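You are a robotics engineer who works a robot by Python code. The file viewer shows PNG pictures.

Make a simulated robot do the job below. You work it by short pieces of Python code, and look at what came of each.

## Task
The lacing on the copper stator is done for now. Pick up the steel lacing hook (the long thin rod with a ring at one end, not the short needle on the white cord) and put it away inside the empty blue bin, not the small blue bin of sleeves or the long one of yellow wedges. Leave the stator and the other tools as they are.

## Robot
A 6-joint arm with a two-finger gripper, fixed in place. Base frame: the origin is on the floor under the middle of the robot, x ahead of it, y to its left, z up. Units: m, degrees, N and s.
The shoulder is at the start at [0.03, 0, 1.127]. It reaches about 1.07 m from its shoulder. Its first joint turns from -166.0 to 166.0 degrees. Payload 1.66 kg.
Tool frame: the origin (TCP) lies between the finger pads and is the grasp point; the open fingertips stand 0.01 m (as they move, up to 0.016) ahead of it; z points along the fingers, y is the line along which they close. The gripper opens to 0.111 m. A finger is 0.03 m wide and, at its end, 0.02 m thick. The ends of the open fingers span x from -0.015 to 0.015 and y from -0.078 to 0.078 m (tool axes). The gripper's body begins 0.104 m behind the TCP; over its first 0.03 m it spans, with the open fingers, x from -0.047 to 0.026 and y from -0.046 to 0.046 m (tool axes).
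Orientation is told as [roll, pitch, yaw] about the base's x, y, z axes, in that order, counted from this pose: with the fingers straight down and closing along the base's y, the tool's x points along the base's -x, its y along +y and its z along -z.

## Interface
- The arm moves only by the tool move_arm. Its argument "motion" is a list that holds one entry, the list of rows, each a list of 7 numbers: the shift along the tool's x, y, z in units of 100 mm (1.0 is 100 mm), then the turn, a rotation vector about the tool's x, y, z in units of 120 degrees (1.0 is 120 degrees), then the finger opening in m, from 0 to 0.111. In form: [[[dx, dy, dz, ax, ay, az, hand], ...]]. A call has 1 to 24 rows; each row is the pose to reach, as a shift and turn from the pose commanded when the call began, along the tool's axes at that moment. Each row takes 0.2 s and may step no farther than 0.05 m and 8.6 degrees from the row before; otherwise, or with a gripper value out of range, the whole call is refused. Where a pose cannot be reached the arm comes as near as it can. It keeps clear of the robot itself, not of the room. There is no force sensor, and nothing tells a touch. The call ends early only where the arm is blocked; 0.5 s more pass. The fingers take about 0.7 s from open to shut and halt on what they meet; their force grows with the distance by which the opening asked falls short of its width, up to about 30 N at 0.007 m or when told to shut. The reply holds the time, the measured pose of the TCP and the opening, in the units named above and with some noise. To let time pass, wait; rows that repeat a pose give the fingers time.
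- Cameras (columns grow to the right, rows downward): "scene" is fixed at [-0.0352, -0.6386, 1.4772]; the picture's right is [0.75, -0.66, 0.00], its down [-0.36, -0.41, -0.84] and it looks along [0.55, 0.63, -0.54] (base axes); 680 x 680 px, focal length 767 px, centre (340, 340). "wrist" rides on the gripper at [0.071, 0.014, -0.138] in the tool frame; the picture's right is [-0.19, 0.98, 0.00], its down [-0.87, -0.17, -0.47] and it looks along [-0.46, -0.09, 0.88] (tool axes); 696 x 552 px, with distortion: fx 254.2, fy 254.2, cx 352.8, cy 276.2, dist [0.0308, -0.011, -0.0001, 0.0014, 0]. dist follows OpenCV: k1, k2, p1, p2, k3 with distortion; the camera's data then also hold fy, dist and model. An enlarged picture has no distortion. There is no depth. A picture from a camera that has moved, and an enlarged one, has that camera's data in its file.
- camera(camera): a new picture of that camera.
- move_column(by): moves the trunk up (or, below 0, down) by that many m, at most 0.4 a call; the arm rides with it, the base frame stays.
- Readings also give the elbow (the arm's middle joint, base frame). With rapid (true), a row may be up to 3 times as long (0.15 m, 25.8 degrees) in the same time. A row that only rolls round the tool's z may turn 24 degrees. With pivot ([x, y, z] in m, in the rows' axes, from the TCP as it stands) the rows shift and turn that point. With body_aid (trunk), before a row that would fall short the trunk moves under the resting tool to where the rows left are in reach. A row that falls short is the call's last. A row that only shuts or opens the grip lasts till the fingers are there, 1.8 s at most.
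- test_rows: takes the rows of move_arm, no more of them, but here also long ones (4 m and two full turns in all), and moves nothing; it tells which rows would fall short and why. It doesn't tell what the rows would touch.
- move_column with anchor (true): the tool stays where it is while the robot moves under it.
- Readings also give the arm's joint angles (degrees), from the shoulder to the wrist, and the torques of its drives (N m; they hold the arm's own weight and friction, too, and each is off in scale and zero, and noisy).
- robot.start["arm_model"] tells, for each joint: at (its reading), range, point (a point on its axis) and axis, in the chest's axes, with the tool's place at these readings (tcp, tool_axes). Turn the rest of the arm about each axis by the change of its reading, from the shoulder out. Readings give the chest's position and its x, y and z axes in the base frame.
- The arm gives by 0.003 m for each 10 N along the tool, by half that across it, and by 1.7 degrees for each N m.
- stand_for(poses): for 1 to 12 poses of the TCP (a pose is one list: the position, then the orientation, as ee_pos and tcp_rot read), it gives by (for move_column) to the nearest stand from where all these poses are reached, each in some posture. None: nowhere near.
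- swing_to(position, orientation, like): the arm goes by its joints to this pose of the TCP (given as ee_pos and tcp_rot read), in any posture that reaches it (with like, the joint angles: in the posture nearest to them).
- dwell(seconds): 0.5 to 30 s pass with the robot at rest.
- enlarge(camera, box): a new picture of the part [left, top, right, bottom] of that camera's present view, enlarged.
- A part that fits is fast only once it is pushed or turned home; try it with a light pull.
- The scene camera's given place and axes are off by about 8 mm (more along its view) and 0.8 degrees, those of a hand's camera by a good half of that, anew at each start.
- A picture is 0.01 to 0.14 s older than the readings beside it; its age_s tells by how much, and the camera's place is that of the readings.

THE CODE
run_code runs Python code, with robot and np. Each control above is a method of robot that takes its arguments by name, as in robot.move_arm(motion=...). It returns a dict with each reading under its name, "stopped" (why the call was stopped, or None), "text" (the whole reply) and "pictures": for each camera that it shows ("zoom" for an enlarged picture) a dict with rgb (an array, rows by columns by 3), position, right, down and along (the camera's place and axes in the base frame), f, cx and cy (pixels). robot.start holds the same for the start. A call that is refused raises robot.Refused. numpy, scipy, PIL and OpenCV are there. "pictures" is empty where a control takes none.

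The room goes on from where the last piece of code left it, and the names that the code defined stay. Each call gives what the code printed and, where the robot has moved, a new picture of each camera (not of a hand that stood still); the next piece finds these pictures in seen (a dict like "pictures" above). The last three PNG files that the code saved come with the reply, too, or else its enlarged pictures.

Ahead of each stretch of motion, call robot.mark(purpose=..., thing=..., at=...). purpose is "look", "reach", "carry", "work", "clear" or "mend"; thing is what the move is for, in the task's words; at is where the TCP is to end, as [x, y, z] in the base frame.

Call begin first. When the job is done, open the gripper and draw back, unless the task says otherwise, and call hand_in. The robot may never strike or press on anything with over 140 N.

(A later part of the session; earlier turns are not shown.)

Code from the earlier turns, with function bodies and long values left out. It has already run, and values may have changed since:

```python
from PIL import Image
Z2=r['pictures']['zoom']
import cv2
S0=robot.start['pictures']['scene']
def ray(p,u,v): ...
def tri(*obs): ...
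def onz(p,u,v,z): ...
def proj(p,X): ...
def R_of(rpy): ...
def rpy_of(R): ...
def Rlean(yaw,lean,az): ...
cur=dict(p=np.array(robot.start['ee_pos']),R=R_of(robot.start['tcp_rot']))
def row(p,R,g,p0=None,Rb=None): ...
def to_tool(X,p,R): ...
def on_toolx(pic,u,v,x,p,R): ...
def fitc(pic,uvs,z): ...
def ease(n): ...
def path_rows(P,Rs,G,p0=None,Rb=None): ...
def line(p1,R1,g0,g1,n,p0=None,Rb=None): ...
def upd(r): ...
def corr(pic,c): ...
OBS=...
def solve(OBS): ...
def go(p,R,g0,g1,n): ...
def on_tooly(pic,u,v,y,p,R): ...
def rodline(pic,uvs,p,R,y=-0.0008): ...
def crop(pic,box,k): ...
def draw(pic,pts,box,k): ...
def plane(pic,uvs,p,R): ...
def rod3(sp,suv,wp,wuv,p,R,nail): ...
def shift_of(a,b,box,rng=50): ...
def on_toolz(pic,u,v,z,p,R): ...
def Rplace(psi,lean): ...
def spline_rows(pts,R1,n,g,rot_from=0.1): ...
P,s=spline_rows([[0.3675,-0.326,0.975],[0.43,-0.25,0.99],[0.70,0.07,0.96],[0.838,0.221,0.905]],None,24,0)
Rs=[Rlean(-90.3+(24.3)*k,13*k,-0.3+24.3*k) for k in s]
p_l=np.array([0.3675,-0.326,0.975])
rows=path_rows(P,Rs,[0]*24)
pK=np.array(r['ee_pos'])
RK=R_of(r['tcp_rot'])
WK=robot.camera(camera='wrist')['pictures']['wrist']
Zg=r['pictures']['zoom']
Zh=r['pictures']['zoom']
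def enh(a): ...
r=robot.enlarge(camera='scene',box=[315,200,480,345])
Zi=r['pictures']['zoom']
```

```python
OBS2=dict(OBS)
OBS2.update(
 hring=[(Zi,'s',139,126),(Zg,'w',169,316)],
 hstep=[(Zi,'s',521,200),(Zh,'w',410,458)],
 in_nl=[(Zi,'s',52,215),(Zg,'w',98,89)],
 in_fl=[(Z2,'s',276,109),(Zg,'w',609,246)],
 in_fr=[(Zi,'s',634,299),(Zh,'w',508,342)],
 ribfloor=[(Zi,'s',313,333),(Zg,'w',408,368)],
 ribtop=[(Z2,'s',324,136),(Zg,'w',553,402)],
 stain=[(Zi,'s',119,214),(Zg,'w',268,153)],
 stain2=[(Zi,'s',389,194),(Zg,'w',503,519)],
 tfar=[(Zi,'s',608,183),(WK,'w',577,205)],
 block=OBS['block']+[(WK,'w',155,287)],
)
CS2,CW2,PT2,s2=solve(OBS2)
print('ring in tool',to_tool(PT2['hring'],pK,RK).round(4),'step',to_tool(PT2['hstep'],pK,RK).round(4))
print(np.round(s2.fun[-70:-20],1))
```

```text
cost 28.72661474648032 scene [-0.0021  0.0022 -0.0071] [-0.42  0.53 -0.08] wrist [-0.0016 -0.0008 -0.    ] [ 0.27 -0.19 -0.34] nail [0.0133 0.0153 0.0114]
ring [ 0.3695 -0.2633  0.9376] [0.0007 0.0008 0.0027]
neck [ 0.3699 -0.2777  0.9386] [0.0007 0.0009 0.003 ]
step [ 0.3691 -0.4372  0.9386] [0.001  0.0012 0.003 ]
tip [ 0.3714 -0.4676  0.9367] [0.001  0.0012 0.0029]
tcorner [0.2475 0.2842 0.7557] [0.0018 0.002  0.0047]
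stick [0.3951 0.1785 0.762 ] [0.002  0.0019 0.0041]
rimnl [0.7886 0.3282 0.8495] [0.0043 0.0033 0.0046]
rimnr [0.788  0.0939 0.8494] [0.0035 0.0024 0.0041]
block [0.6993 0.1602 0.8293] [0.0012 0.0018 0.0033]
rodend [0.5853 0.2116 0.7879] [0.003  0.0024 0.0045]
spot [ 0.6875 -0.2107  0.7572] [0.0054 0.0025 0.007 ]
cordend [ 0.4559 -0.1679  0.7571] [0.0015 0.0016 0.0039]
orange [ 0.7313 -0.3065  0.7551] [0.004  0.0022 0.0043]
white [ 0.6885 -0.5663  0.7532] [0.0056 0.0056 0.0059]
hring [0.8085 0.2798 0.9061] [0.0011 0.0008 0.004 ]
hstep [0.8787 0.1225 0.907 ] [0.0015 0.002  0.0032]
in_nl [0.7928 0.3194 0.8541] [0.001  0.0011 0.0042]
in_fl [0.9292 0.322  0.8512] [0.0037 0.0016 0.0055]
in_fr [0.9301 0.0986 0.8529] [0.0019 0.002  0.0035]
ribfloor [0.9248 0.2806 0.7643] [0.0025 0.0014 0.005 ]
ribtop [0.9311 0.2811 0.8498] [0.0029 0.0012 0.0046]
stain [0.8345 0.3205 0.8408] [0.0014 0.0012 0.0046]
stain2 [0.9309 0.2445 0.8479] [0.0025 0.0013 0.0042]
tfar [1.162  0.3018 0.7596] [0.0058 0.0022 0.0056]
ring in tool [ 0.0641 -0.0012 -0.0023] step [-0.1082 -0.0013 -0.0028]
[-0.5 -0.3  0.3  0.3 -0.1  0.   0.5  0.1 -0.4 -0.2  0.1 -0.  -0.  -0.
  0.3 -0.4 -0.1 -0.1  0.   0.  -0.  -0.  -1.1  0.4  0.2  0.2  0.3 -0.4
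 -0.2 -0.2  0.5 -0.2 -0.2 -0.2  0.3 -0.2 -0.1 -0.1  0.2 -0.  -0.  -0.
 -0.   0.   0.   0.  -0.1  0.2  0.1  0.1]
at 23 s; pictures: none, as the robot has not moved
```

```python
OBS2['block']=OBS['block']
CS2,CW2,PT2,s2=solve(OBS2)
print('ring in tool',to_tool(PT2['hring'],pK,RK).round(4),'step',to_tool(PT2['hstep'],pK,RK).round(4))
zr=0.853;zf=0.762
cg=corr(Zg,CW2);ch=corr(Zh,CW2);ci=corr(Zi,CS2);ck=corr(WK,CW2)
print('rim near',[onz(cg,*uv,zr) for uv in [(84,130),(65,290),(37,540)]], onz(ck,277,290,zr))
print('rim left',[onz(cg,*uv,zr) for uv in [(128,84),(350,157),(590,233)]])
print('rim far',[onz(cg,*uv,zr) for uv in [(610,270),(560,400),(510,545)]],onz(ch,533,283,zr))
print('rim right',[onz(ch,*uv,zr) for uv in [(420,350),(490,349)]])
print('floor left',[onz(cg,*uv,zf) for uv in [(112,190),(250,226),(400,268)]])
print('floor far',[onz(cg,*uv,zf) for uv in [(420,290),(400,368),(360,500)]])
print('floor near',[onz(cg,*uv,zf) for uv in [(98,205),(80,420),(68,540)]])
print('floor right',[onz(ch,*uv,zf) for uv in [(255,108),(310,112),(360,112)]])
def ony(p,u,v,y):
    o,d=ray(p,u,v);return (o+d*(y-o[1])/d[1]).round(4)
print('rag hem',[ony(ch,*uv,0.108) for uv in [(205,174),(300,171),(335,178)]],'edge',ony(ch,400,335,0.1))
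print('scene near rim',[onz(ci,*uv,zr) for uv in [(60,225),(230,312),(400,398)]])
```

```text
cost 11.553025087580874 scene [-0.0022  0.0024 -0.0055] [-0.42  0.56 -0.05] wrist [-0.0014 -0.0011  0.0004] [ 0.14 -0.3  -0.19] nail [0.0132 0.0153 0.0113]
ring [ 0.3694 -0.2637  0.9381] [0.0007 0.0008 0.0028]
neck [ 0.3699 -0.278   0.939 ] [0.0007 0.0009 0.003 ]
step [ 0.3685 -0.437   0.9393] [0.001  0.0012 0.003 ]
tip [ 0.3708 -0.4673  0.9374] [0.001  0.0012 0.0029]
tcorner [0.2486 0.284  0.7556] [0.0017 0.0019 0.0047]
stick [0.3958 0.1779 0.7622] [0.002  0.0019 0.0041]
rimnl [0.7884 0.3263 0.8505] [0.0042 0.0033 0.0046]
rimnr [0.7872 0.0923 0.8504] [0.0034 0.0025 0.004 ]
block [0.6785 0.132  0.8501] [0.0029 0.0023 0.0038]
rodend [0.5855 0.2105 0.7885] [0.003  0.0024 0.0045]
spot [ 0.6841 -0.2129  0.7606] [0.0055 0.0025 0.007 ]
cordend [ 0.4558 -0.1691  0.7571] [0.0014 0.0016 0.0039]
orange [ 0.7299 -0.3083  0.7557] [0.0039 0.0022 0.0042]
white [ 0.6861 -0.5669  0.7549] [0.0056 0.0055 0.0059]
hring [0.8088 0.2797 0.9056] [0.0011 0.0008 0.004 ]
hstep [0.8785 0.1218 0.9065] [0.0015 0.0019 0.0031]
in_nl [0.7932 0.3192 0.8538] [0.001  0.0011 0.0042]
in_fl [0.9294 0.3213 0.8509] [0.0038 0.0016 0.0056]
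in_fr [0.9298 0.0978 0.8527] [0.0019 0.002  0.0035]
ribfloor [0.9249 0.2799 0.7642] [0.0025 0.0014 0.005 ]
ribtop [0.9313 0.2804 0.8494] [0.0029 0.0012 0.0046]
stain [0.8349 0.3201 0.8405] [0.0014 0.0012 0.0046]
stain2 [0.931  0.2438 0.8475] [0.0025 0.0013 0.0042]
tfar [1.1611 0.3001 0.7599] [0.0058 0.0022 0.0056]
ring in tool [ 0.0638 -0.0011 -0.0017] step [-0.1087 -0.0018 -0.0025]
rim near [array([0.7913, 0.3114, 0.853 ]), array([0.7913, 0.2793, 0.853 ]), array([0.7917, 0.2176, 0.853 ])] [0.7914 0.1813 0.853 ]
rim left [array([0.7992, 0.3219, 0.853 ]), array([0.8515, 0.3219, 0.853 ]), array([0.9207, 0.3224, 0.853 ])]
rim far [array([0.9307, 0.3158, 0.853 ]), array([0.9307, 0.2814, 0.853 ]), array([0.9327, 0.2373, 0.853 ])] [0.9305 0.1171 0.853 ]
rim right [array([0.9064, 0.0951, 0.853 ]), array([0.9255, 0.0956, 0.853 ])]
floor left [array([0.8031, 0.3119, 0.762 ]), array([0.8515, 0.3128, 0.762 ]), array([0.911, 0.313, 0.762])]
floor far [array([0.9215, 0.3076, 0.762 ]), array([0.9228, 0.2791, 0.762 ]), array([0.9224, 0.2244, 0.762 ])]
floor near [array([0.7993, 0.3065, 0.762 ]), array([0.8028, 0.2357, 0.762 ]), array([0.8044, 0.1884, 0.762 ])]
floor right [array([0.8792, 0.1038, 0.762 ]), array([0.8973, 0.1037, 0.762 ]), array([0.9138, 0.105 , 0.762 ])]
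rag hem [array([0.8566, 0.108 , 0.803 ]), array([0.8845, 0.108 , 0.7994]), array([0.8943, 0.108 , 0.8018])] edge [0.8998 0.1    0.853 ]
scene near rim [array([0.7906, 0.3103, 0.853 ]), array([0.7906, 0.2015, 0.853 ]), array([0.7911, 0.1033, 0.853 ])]
at 23 s; pictures: none, as the robot has not moved
```

```python
def walls(X):
    k=np.clip((X[2]-0.761)/0.092,0,1)
    return np.array([X[0]-(0.801-0.0097*k),(0.9225+0.0085*k)-X[0],X[1]-(0.1045-0.009*k),(0.3127+0.0093*k)-X[1]])
prof=[(0.016,0.018),(0.0,0.027),(-0.02,0.034),(-0.043,0.0415),(-0.06,0.045),(-0.075,0.047),(-0.09,0.048),(-0.104,0.046)]
zz=np.linspace(-0.104,0.016,61);yy=np.interp(zz,[p[0] for p in prof[::-1]],[p[1] for p in prof[::-1]])
FP=np.array([[sx*0.015,sy*y,z] for z,y in zip(zz,yy) for sx in(1,-1) for sy in(1,-1)])
RING=np.array([[0.0638+0.0157*np.cos(t),0.0157*np.sin(t)*0.975,0.0157*np.sin(t)*0.22-0.001] for t in np.linspace(0,6.28,30)])
TIP=np.array([[-0.1398,0.002,-0.002],[-0.133,0.007,-0.001]])
def clear(p,R):
    out=[]
    for pts in (RING,TIP,FP):
        W=p+pts@R.T; W2=W[W[:,2]<0.856]
        out.append(None if len(W2)==0 else (np.array([walls(x) for x in W2]).min(0)*1000).round(0).tolist())
    return out,round(float((p+FP@R.T)[:,2].min()),4)
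P2,s2_=spline_rows([cur['p'],[0.850,0.241,0.897],[0.854,0.238,0.872],[0.8585,0.238,0.81]],None,11,0)
Rs2=[Rplace(24-1*k,13+0.3*np.sin(np.pi*k)) for k in s2_]
for p,R in zip(P2,Rs2): print(p.round(4),clear(p,R))
print(clear(np.array([0.8595,0.238,0.785]),Rplace(23,13)))
rows=path_rows(P2,Rs2,[0]*11)
print(robot.test_rows(motion=[rows+[row([0.861,0.238,0.784],Rplace(23,13),0)]])['text'])
```

```text
[0.8392 0.2229 0.9041] ([None, None, None], 0.8845)
[0.8424 0.2278 0.9009] ([None, None, None], 0.8812)
[0.8465 0.2331 0.8936] ([None, None, None], 0.8739)
[0.85   0.2363 0.8823] ([None, None, None], 0.8626)
[0.8526 0.2377 0.8689] ([None, None, [37.0, 85.0, 120.0, 76.0]], 0.8492)
[0.8545 0.2381 0.8549] ([[22.0, 87.0, 185.0, 10.0], None, [29.0, 48.0, 117.0, 60.0]], 0.8352)
[0.856  0.2381 0.8413] ([[22.0, 84.0, 184.0, 9.0], [120.0, 16.0, 14.0, 202.0], [23.0, 44.0, 114.0, 59.0]], 0.8216)
[0.857  0.2381 0.829 ] ([[22.0, 81.0, 183.0, 7.0], [120.0, 14.0, 13.0, 201.0], [17.0, 42.0, 111.0, 58.0]], 0.8093)
[0.8578 0.238  0.8191] ([[22.0, 80.0, 182.0, 6.0], [119.0, 12.0, 11.0, 201.0], [13.0, 40.0, 109.0, 57.0]], 0.7994)
[0.8583 0.238  0.8124] ([[22.0, 78.0, 182.0, 6.0], [119.0, 11.0, 11.0, 200.0], [11.0, 39.0, 107.0, 56.0]], 0.7928)
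[0.8585 0.238  0.81  ] ([[22.0, 78.0, 181.0, 5.0], [119.0, 11.0, 10.0, 200.0], [10.0, 39.0, 107.0, 56.0]], 0.7904)
([[20.0, 75.0, 179.0, 3.0], [117.0, 7.0, 8.0, 197.0], [3.0, 36.0, 103.0, 54.0]], 0.7654)
rows 11 max step 0.0142 max turn 0.14
every row is in reach
at 23 s; pictures: scene, wrist
```

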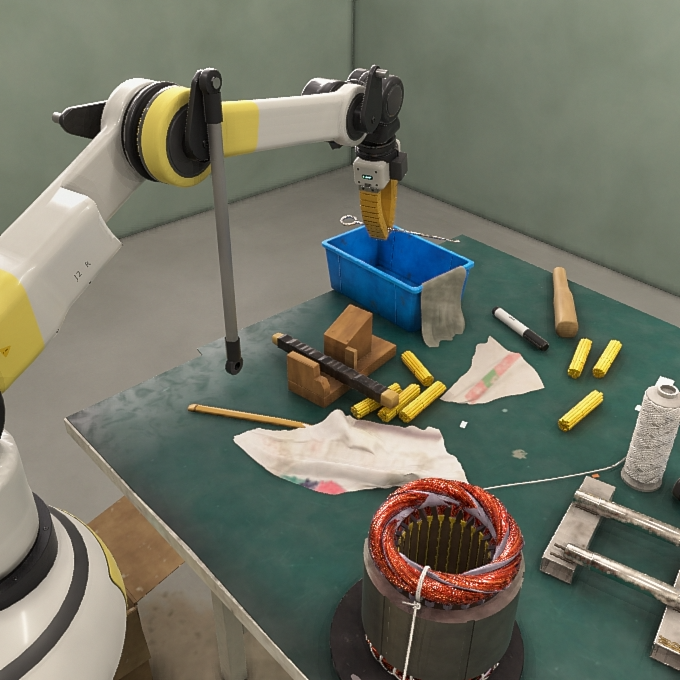

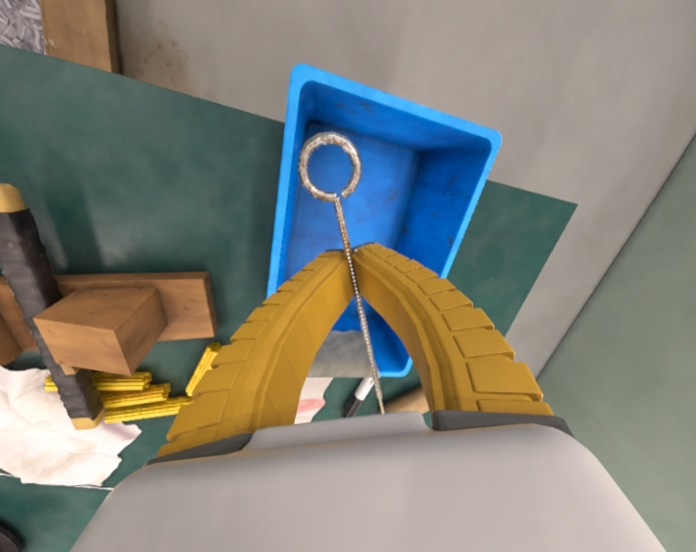

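```python
P2,s2_=spline_rows([cur['p'],[0.852,0.239,0.897],[0.856,0.236,0.872],[0.860,0.236,0.808]],None,11,0)
Rs2=[Rplace(24-1*k,13+0.3*np.sin(np.pi*k)) for k in s2_]
rows=path_rows(P2,Rs2,[0]*11)
robot.mark(purpose='carry',thing='steel lacing hook',at=[0.861,0.236,0.785])
r=upd(robot.move_arm(motion=[rows])); cur['p']=P2[-1].copy();cur['R']=Rs2[-1]
pL=np.array(r['ee_pos']);RL=R_of(r['tcp_rot']);print(clear(pL,RL))
WL=robot.camera(camera='wrist')['pictures']['wrist']
r=robot.enlarge(camera='wrist',box=[290,300,440,430]); Zj=r['pictures']['zoom']
r=robot.enlarge(camera='scene',box=[315,200,480,345]); Zk=r['pictures']['zoom']
```

```text
rows 11 max step 0.0144 max turn 0.14
clock: 25.2
ee_pos: [0.859, 0.2359, 0.8092]
tcp_rot: [12.9, -0.1, -67.0]
opening: 0.0
joint angles: [-15.5, 80.0, 0.0, 101.8, 1.6, 77.2, 82.3]
joint torques: [0.55, -30.2, 0.36, -10.84, -0.01, -0.42, -0.09]
elbow: [0.3866, 0.0962, 1.1225]
joints allow a turn about the tool's z of: [90.0, -250.0]
trunk travel left (down, up): [-0.055, 0.535]
chest position: [-0.0011, -0.0004, 1.0578]
chest axes: [[1.0, 0.0, 0.0], [0.0, 1.0, 0.0001], [0.0, -0.0001, 1.0]]
([[22.0, 77.0, 179.0, 7.0], [119.0, 10.0, 8.0, 202.0], [10.0, 38.0, 105.0, 58.0]], 0.7896)
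at 25 s; pictures: scene, wrist, 115_zoom.png, 116_zoom.png
```

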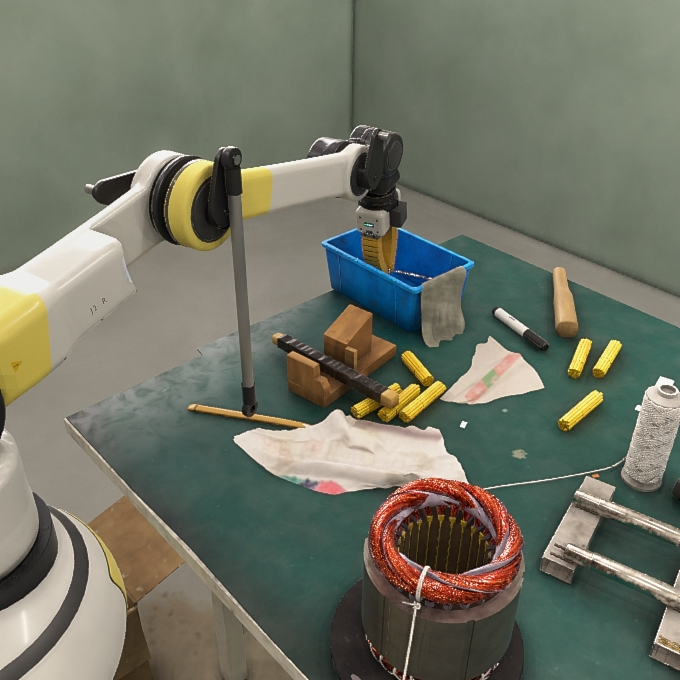

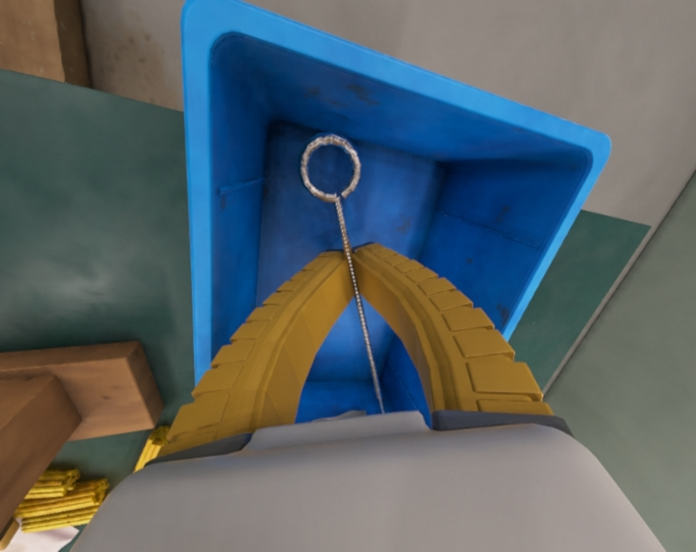

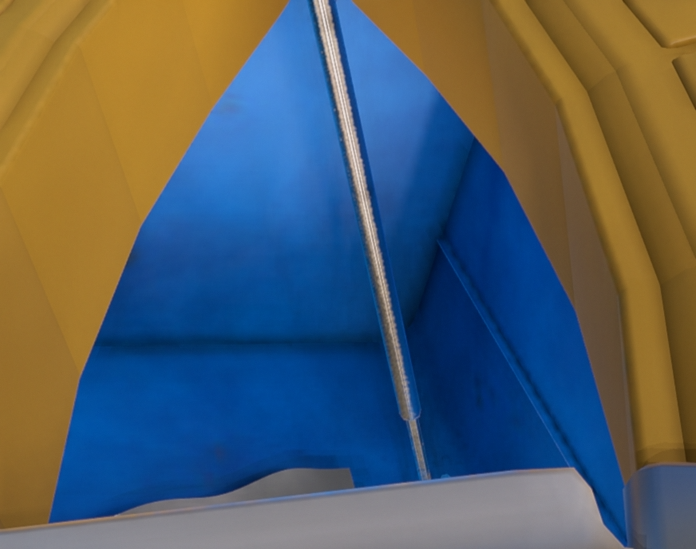

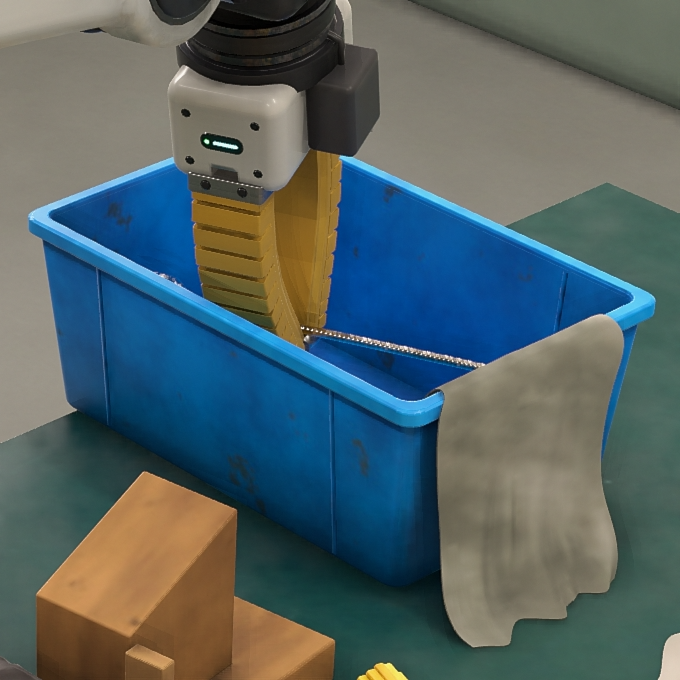

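```python
cl=corr(WL,CW2);cj=corr(Zj,CW2)
print('rib floor',tri((cg,408,368),(cl,438,211),(ci,313,333)))
print('rib top',tri((cg,553,402),(cl,543,248)))
print('in_nl',tri((cg,98,89),(cl,219,38),(ci,52,215)))
print('rim near',[onz(cl,*uv,0.853) for uv in [(209,70),(210,200),(211,350)]])
print('floor left',[onz(cl,*uv,0.762) for uv in [(278,122),(380,146),(432,160)]])
print('floor right',[onz(cj,*uv,0.762) for uv in [(120,347),(370,346)]],'far',[onz(cj,*uv,0.762) for uv in [(472,150),(440,238),(415,315)]])
print('ring',on_toolz(WL,331,168,-0.001,pL,RL),'before',on_toolz(WK,330,166,-0.001,pK,RK))
for z in (0.787,0.785,0.783): print(z,clear(np.array([0.860,0.2362,z]),Rplace(23,13)))
```

```text
rib floor (array([0.9251, 0.2803, 0.764 ]), [0.0005, 0.0008, 0.0009])
rib top (array([0.9287, 0.2808, 0.8533]), [0.0004, 0.0004])
in_nl (array([0.7934, 0.3194, 0.8537]), [0.0003, 0.0005, 0.0004])
rim near [array([0.7908, 0.3127, 0.853 ]), array([0.7904, 0.2788, 0.853 ]), array([0.79  , 0.2185, 0.853 ])]
floor left [array([0.8046, 0.3125, 0.762 ]), array([0.8698, 0.3137, 0.762 ]), array([0.9096, 0.3132, 0.762 ])]
floor right [array([0.8532, 0.103 , 0.762 ]), array([0.9141, 0.1017, 0.762 ])] far [array([0.9243, 0.1608, 0.762 ]), array([0.9234, 0.1354, 0.762 ]), array([0.9234, 0.1116, 0.762 ])]
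ring [ 0.0647 -0.0007 -0.001 ] before [ 0.064  -0.0011 -0.001 ]
0.787 ([[21.0, 74.0, 177.0, 5.0], [118.0, 7.0, 6.0, 199.0], [4.0, 35.0, 102.0, 56.0]], 0.7674)
0.785 ([[21.0, 74.0, 177.0, 5.0], [118.0, 7.0, 6.0, 199.0], [3.0, 35.0, 102.0, 55.0]], 0.7654)
0.783 ([[21.0, 74.0, 177.0, 4.0], [118.0, 7.0, 6.0, 199.0], [3.0, 35.0, 101.0, 55.0]], 0.7634)
at 25 s; pictures: none, as the robot has not moved
```

```python
r=go([0.8615,0.236,0.7845],Rplace(23,13),0,0,5)
pM=np.array(r['ee_pos']);RM=R_of(r['tcp_rot']);print(clear(pM,RM))
WM=robot.camera(camera='wrist')['pictures']['wrist']
ok=r['stopped'] is None and np.linalg.norm(pM-cur['p'])<0.005
print(ok)
if ok:
    robot.mark(purpose='clear',thing='steel lacing hook',at=[0.8615,0.236,0.7845])
    r=upd(robot.move_arm(motion=[[[0,0,0,0,0,0,0.018]]]))
WN=robot.camera(camera='wrist')['pictures']['wrist']
Image.fromarray(WM['rgb']).save('before.png')
r=robot.enlarge(camera='wrist',box=[220,100,520,430]); Zl=r['pictures']['zoom'];Image.fromarray(Zl['rgb']).save('after.png')
r=robot.enlarge(camera='scene',box=[315,200,480,345]); Zm=r['pictures']['zoom'];Image.fromarray(Zm['rgb']).save('sc.png')
```

```text
rows 5 max step 0.007 max turn 0.0
clock: 26.7
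ee_pos: [0.8618, 0.2367, 0.7849]
tcp_rot: [12.9, -0.1, -67.0]
opening: 0.0
joint angles: [-15.5, 83.2, 0.0, 102.2, 1.6, 77.2, 82.3]
joint torques: [0.06, -30.36, 0.04, -10.52, -0.01, -0.34, -0.13]
elbow: [0.3883, 0.1007, 1.1018]
joints allow a turn about the tool's z of: [90.0, -250.0]
trunk travel left (down, up): [-0.055, 0.535]
chest position: [-0.0011, -0.0003, 1.0578]
chest axes: [[1.0, 0.0, 0.0], [0.0, 1.0, 0.0], [0.0, 0.0, 1.0]]
([[23.0, 72.0, 178.0, 4.0], [120.0, 5.0, 7.0, 199.0], [5.0, 33.0, 102.0, 55.0]], 0.7653)
True
clock: 27.4
ee_pos: [0.8619, 0.2368, 0.7846]
tcp_rot: [12.9, -0.1, -67.0]
opening: 0.0189
joint angles: [-15.5, 83.3, 0.0, 102.2, 1.6, 77.2, 82.3]
joint torques: [0.19, -30.94, 0.25, -10.23, 0.04, -0.36, -0.1]
elbow: [0.3867, 0.099, 1.0982]
joints allow a turn about the tool's z of: [90.0, -250.0]
trunk travel left (down, up): [-0.055, 0.535]
chest position: [-0.0011, -0.0003, 1.0578]
chest axes: [[1.0, 0.0, 0.0], [0.0, 1.0, 0.0], [0.0, 0.0, 1.0]]
at 27 s; pictures: scene, wrist, before.png, after.png, sc.png
```

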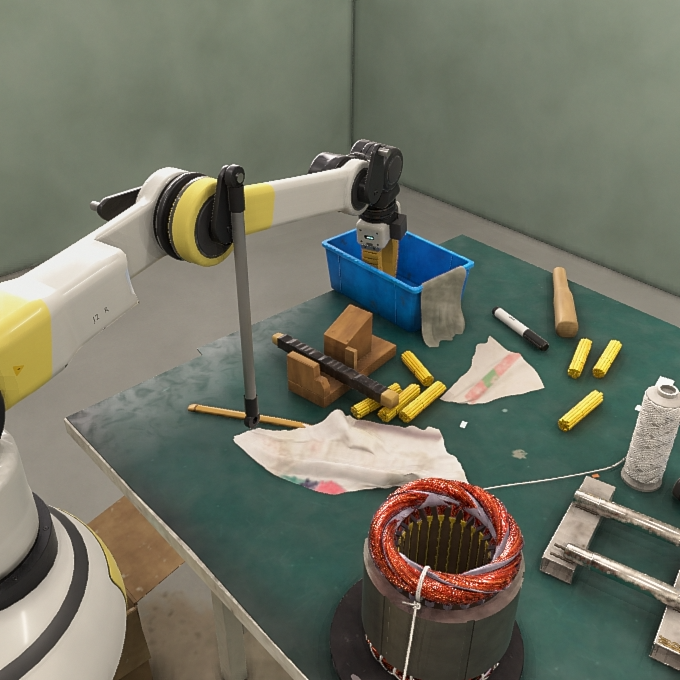

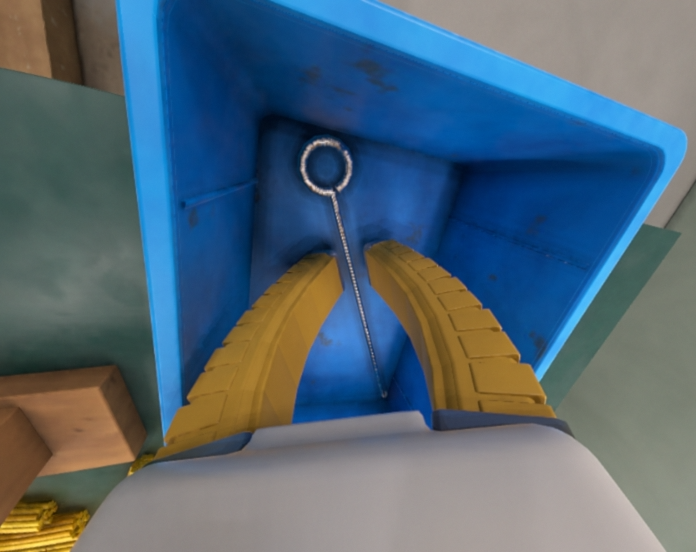

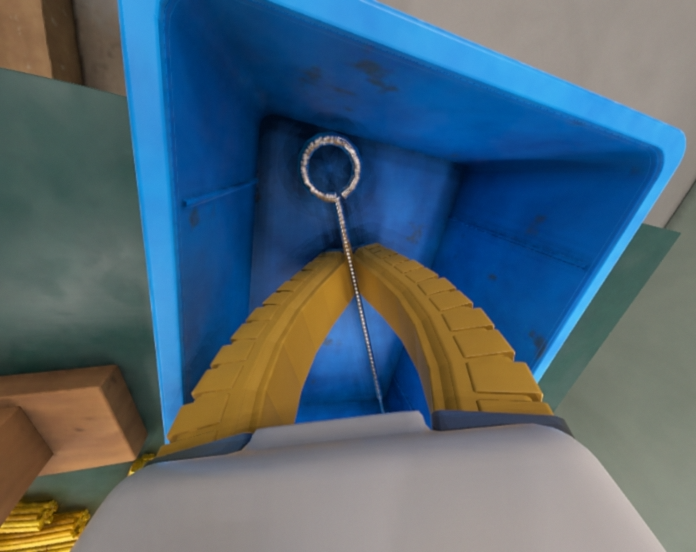

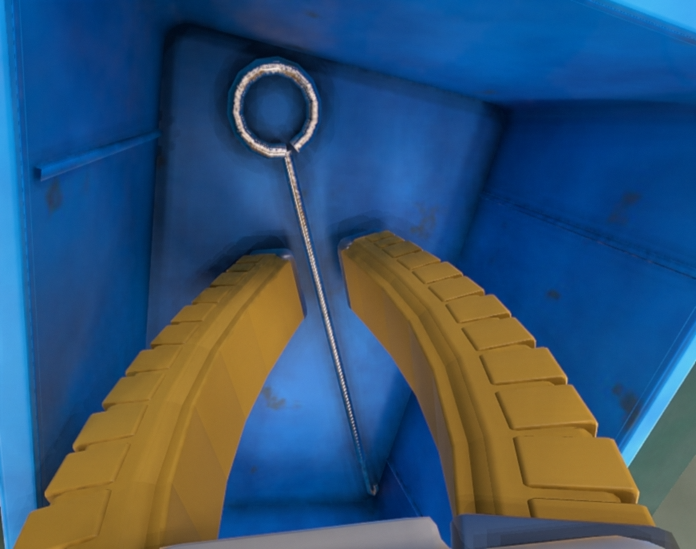

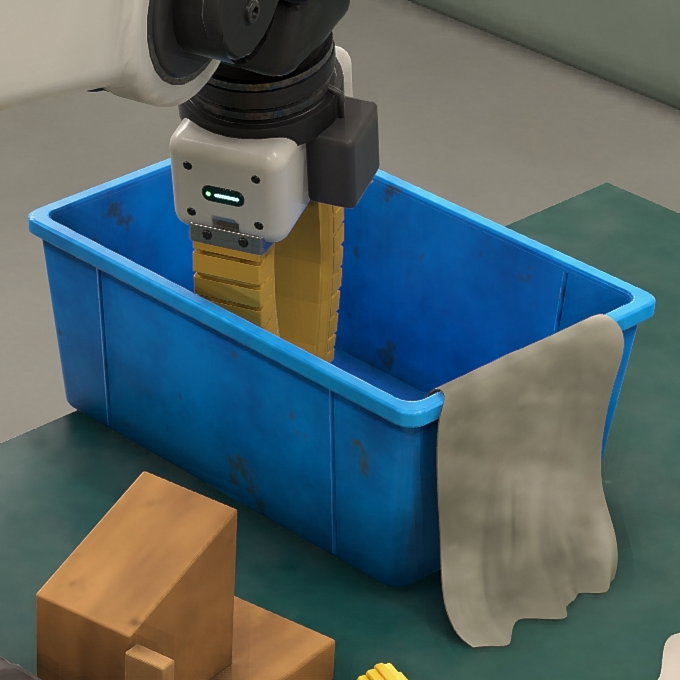

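```python
P3,s3=spline_rows([cur['p'],[0.862,0.236,0.87],[0.85,0.233,0.93],[0.79,0.215,1.0]],None,12,0)
G3=[0.018+(0.111-0.018)*float(np.clip((p[2]-0.90)/0.085,0,1)) for p in P3]
for p,g in zip(P3,G3): print(p.round(4),round(g,3),clear(p,cur['R'])[0][2])
rows=path_rows(P3,[cur['R']]*12,G3)
t=robot.test_rows(motion=[rows]);print(t['text'])
if t.get('every row is in reach') or t['text'].startswith('every row is in reach'):
    robot.mark(purpose='clear',thing='steel lacing hook',at=[0.79,0.215,1.0])
    r=upd(robot.move_arm(motion=[rows])); cur['p']=P3[-1].copy()
    r=robot.enlarge(camera='wrist',box=[290,110,510,340]); Zn=r['pictures']['zoom']
    r=robot.enlarge(camera='scene',box=[350,440,590,680]); Zo=r['pictures']['zoom']
    S9=robot.camera(camera='scene')['pictures']['scene']
    for n,b in dict(bin=(320,240,480,350),stator=(365,580,525,675),block=(275,300,450,425),tools=(490,260,630,435)).items(): print(n,np.round(shift_of(S0,S9,b),2))
```

```text
[0.8615 0.236  0.7891] 0.018 [6.0, 34.0, 102.0, 56.0]
[0.8614 0.236  0.8019] 0.018 [10.0, 35.0, 103.0, 57.0]
[0.8608 0.2358 0.8211] 0.018 [17.0, 37.0, 107.0, 60.0]
[0.8589 0.2352 0.8452] 0.018 [28.0, 42.0, 112.0, 63.0]
[0.8548 0.2341 0.8723] 0.018 [43.0, 83.0, 119.0, 80.0]
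[0.8477 0.232  0.9004] 0.018 None
[0.8375 0.2291 0.9274] 0.048 None
[0.825  0.2254 0.9515] 0.074 None
[0.8121 0.2216 0.9716] 0.096 None
[0.8008 0.2182 0.9868] 0.111 None
[0.7929 0.2159 0.9965] 0.111 None
[0.79  0.215 1.   ] 0.111 None
rows 12 max step 0.029 max turn 0.0
every row is in reach
clock: 30.2
ee_pos: [0.7887, 0.215, 1.0014]
tcp_rot: [13.2, -0.1, -66.9]
opening: 0.1101
joint angles: [-15.3, 51.0, 0.0, 98.2, 1.6, 77.0, 82.1]
joint torques: [-0.07, -26.4, 0.41, -10.81, -0.03, -0.31, -0.05]
elbow: [0.314, 0.0762, 1.293]
joints allow a turn about the tool's z of: [90.0, -250.0]
trunk travel left (down, up): [-0.055, 0.535]
chest position: [-0.0012, -0.0003, 1.0578]
chest axes: [[1.0, 0.0, 0.0001], [0.0, 1.0, 0.0], [-0.0001, 0.0, 1.0]]
bin [-0.    0.01  1.  ]
stator [-0.01  0.    0.99]
block [-0.01  0.    1.  ]
tools [ 0.01 -0.01  1.  ]
at 30 s; pictures: scene, wrist, 127_zoom.png, 128_zoom.png
```

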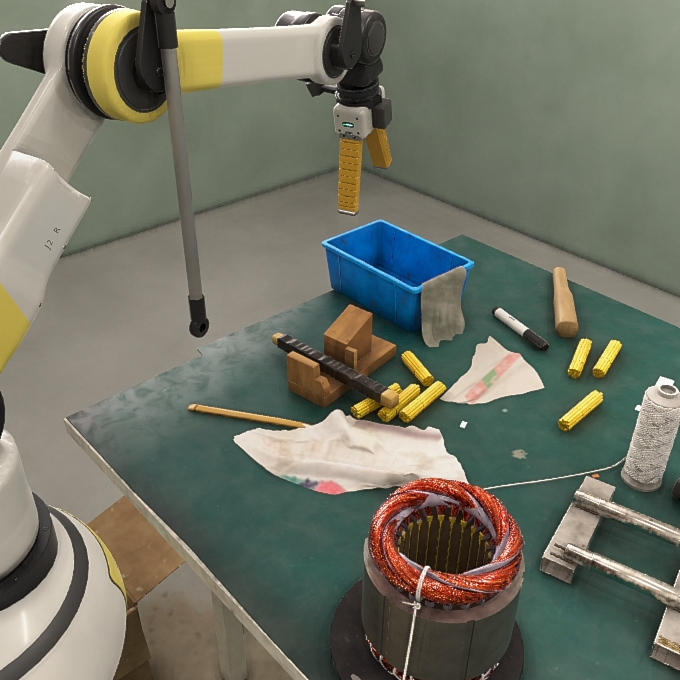

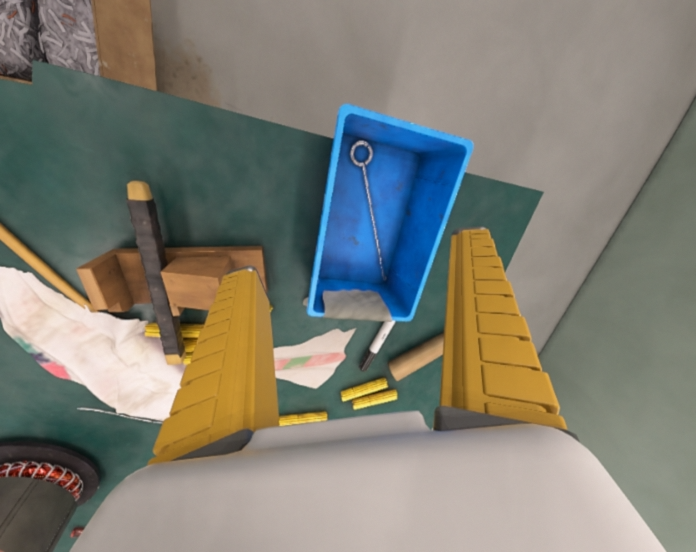

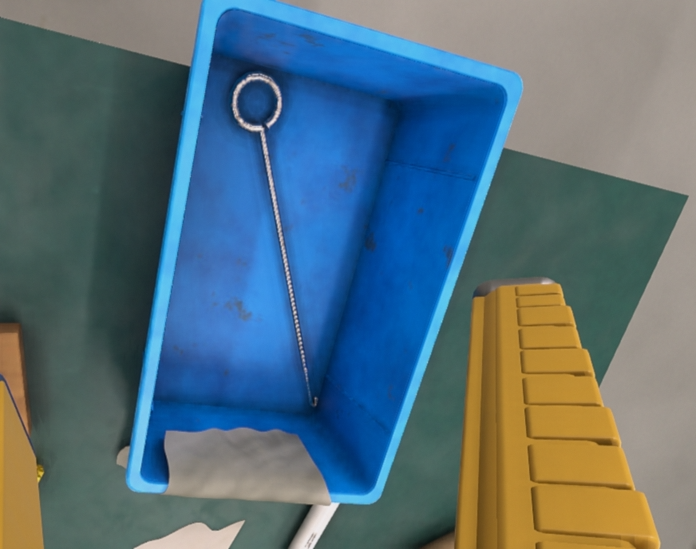

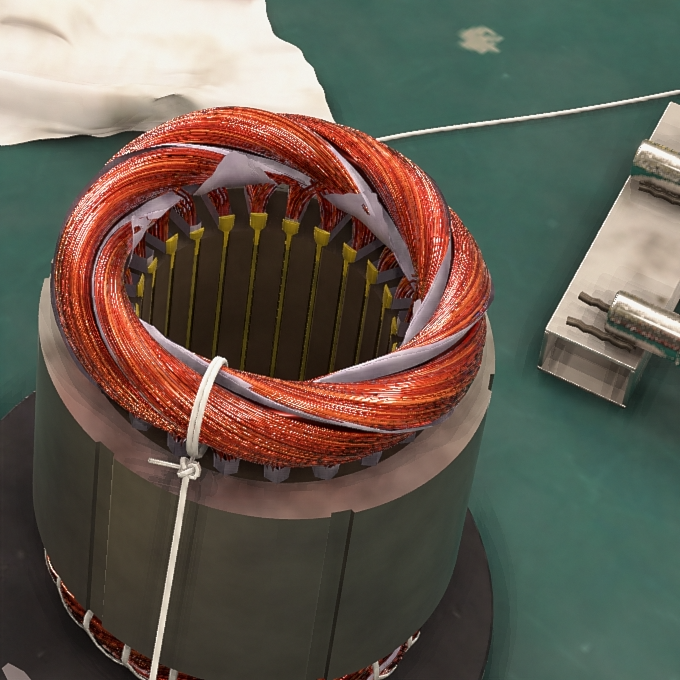

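Request:
hand_in()

```text
Handed in.
```

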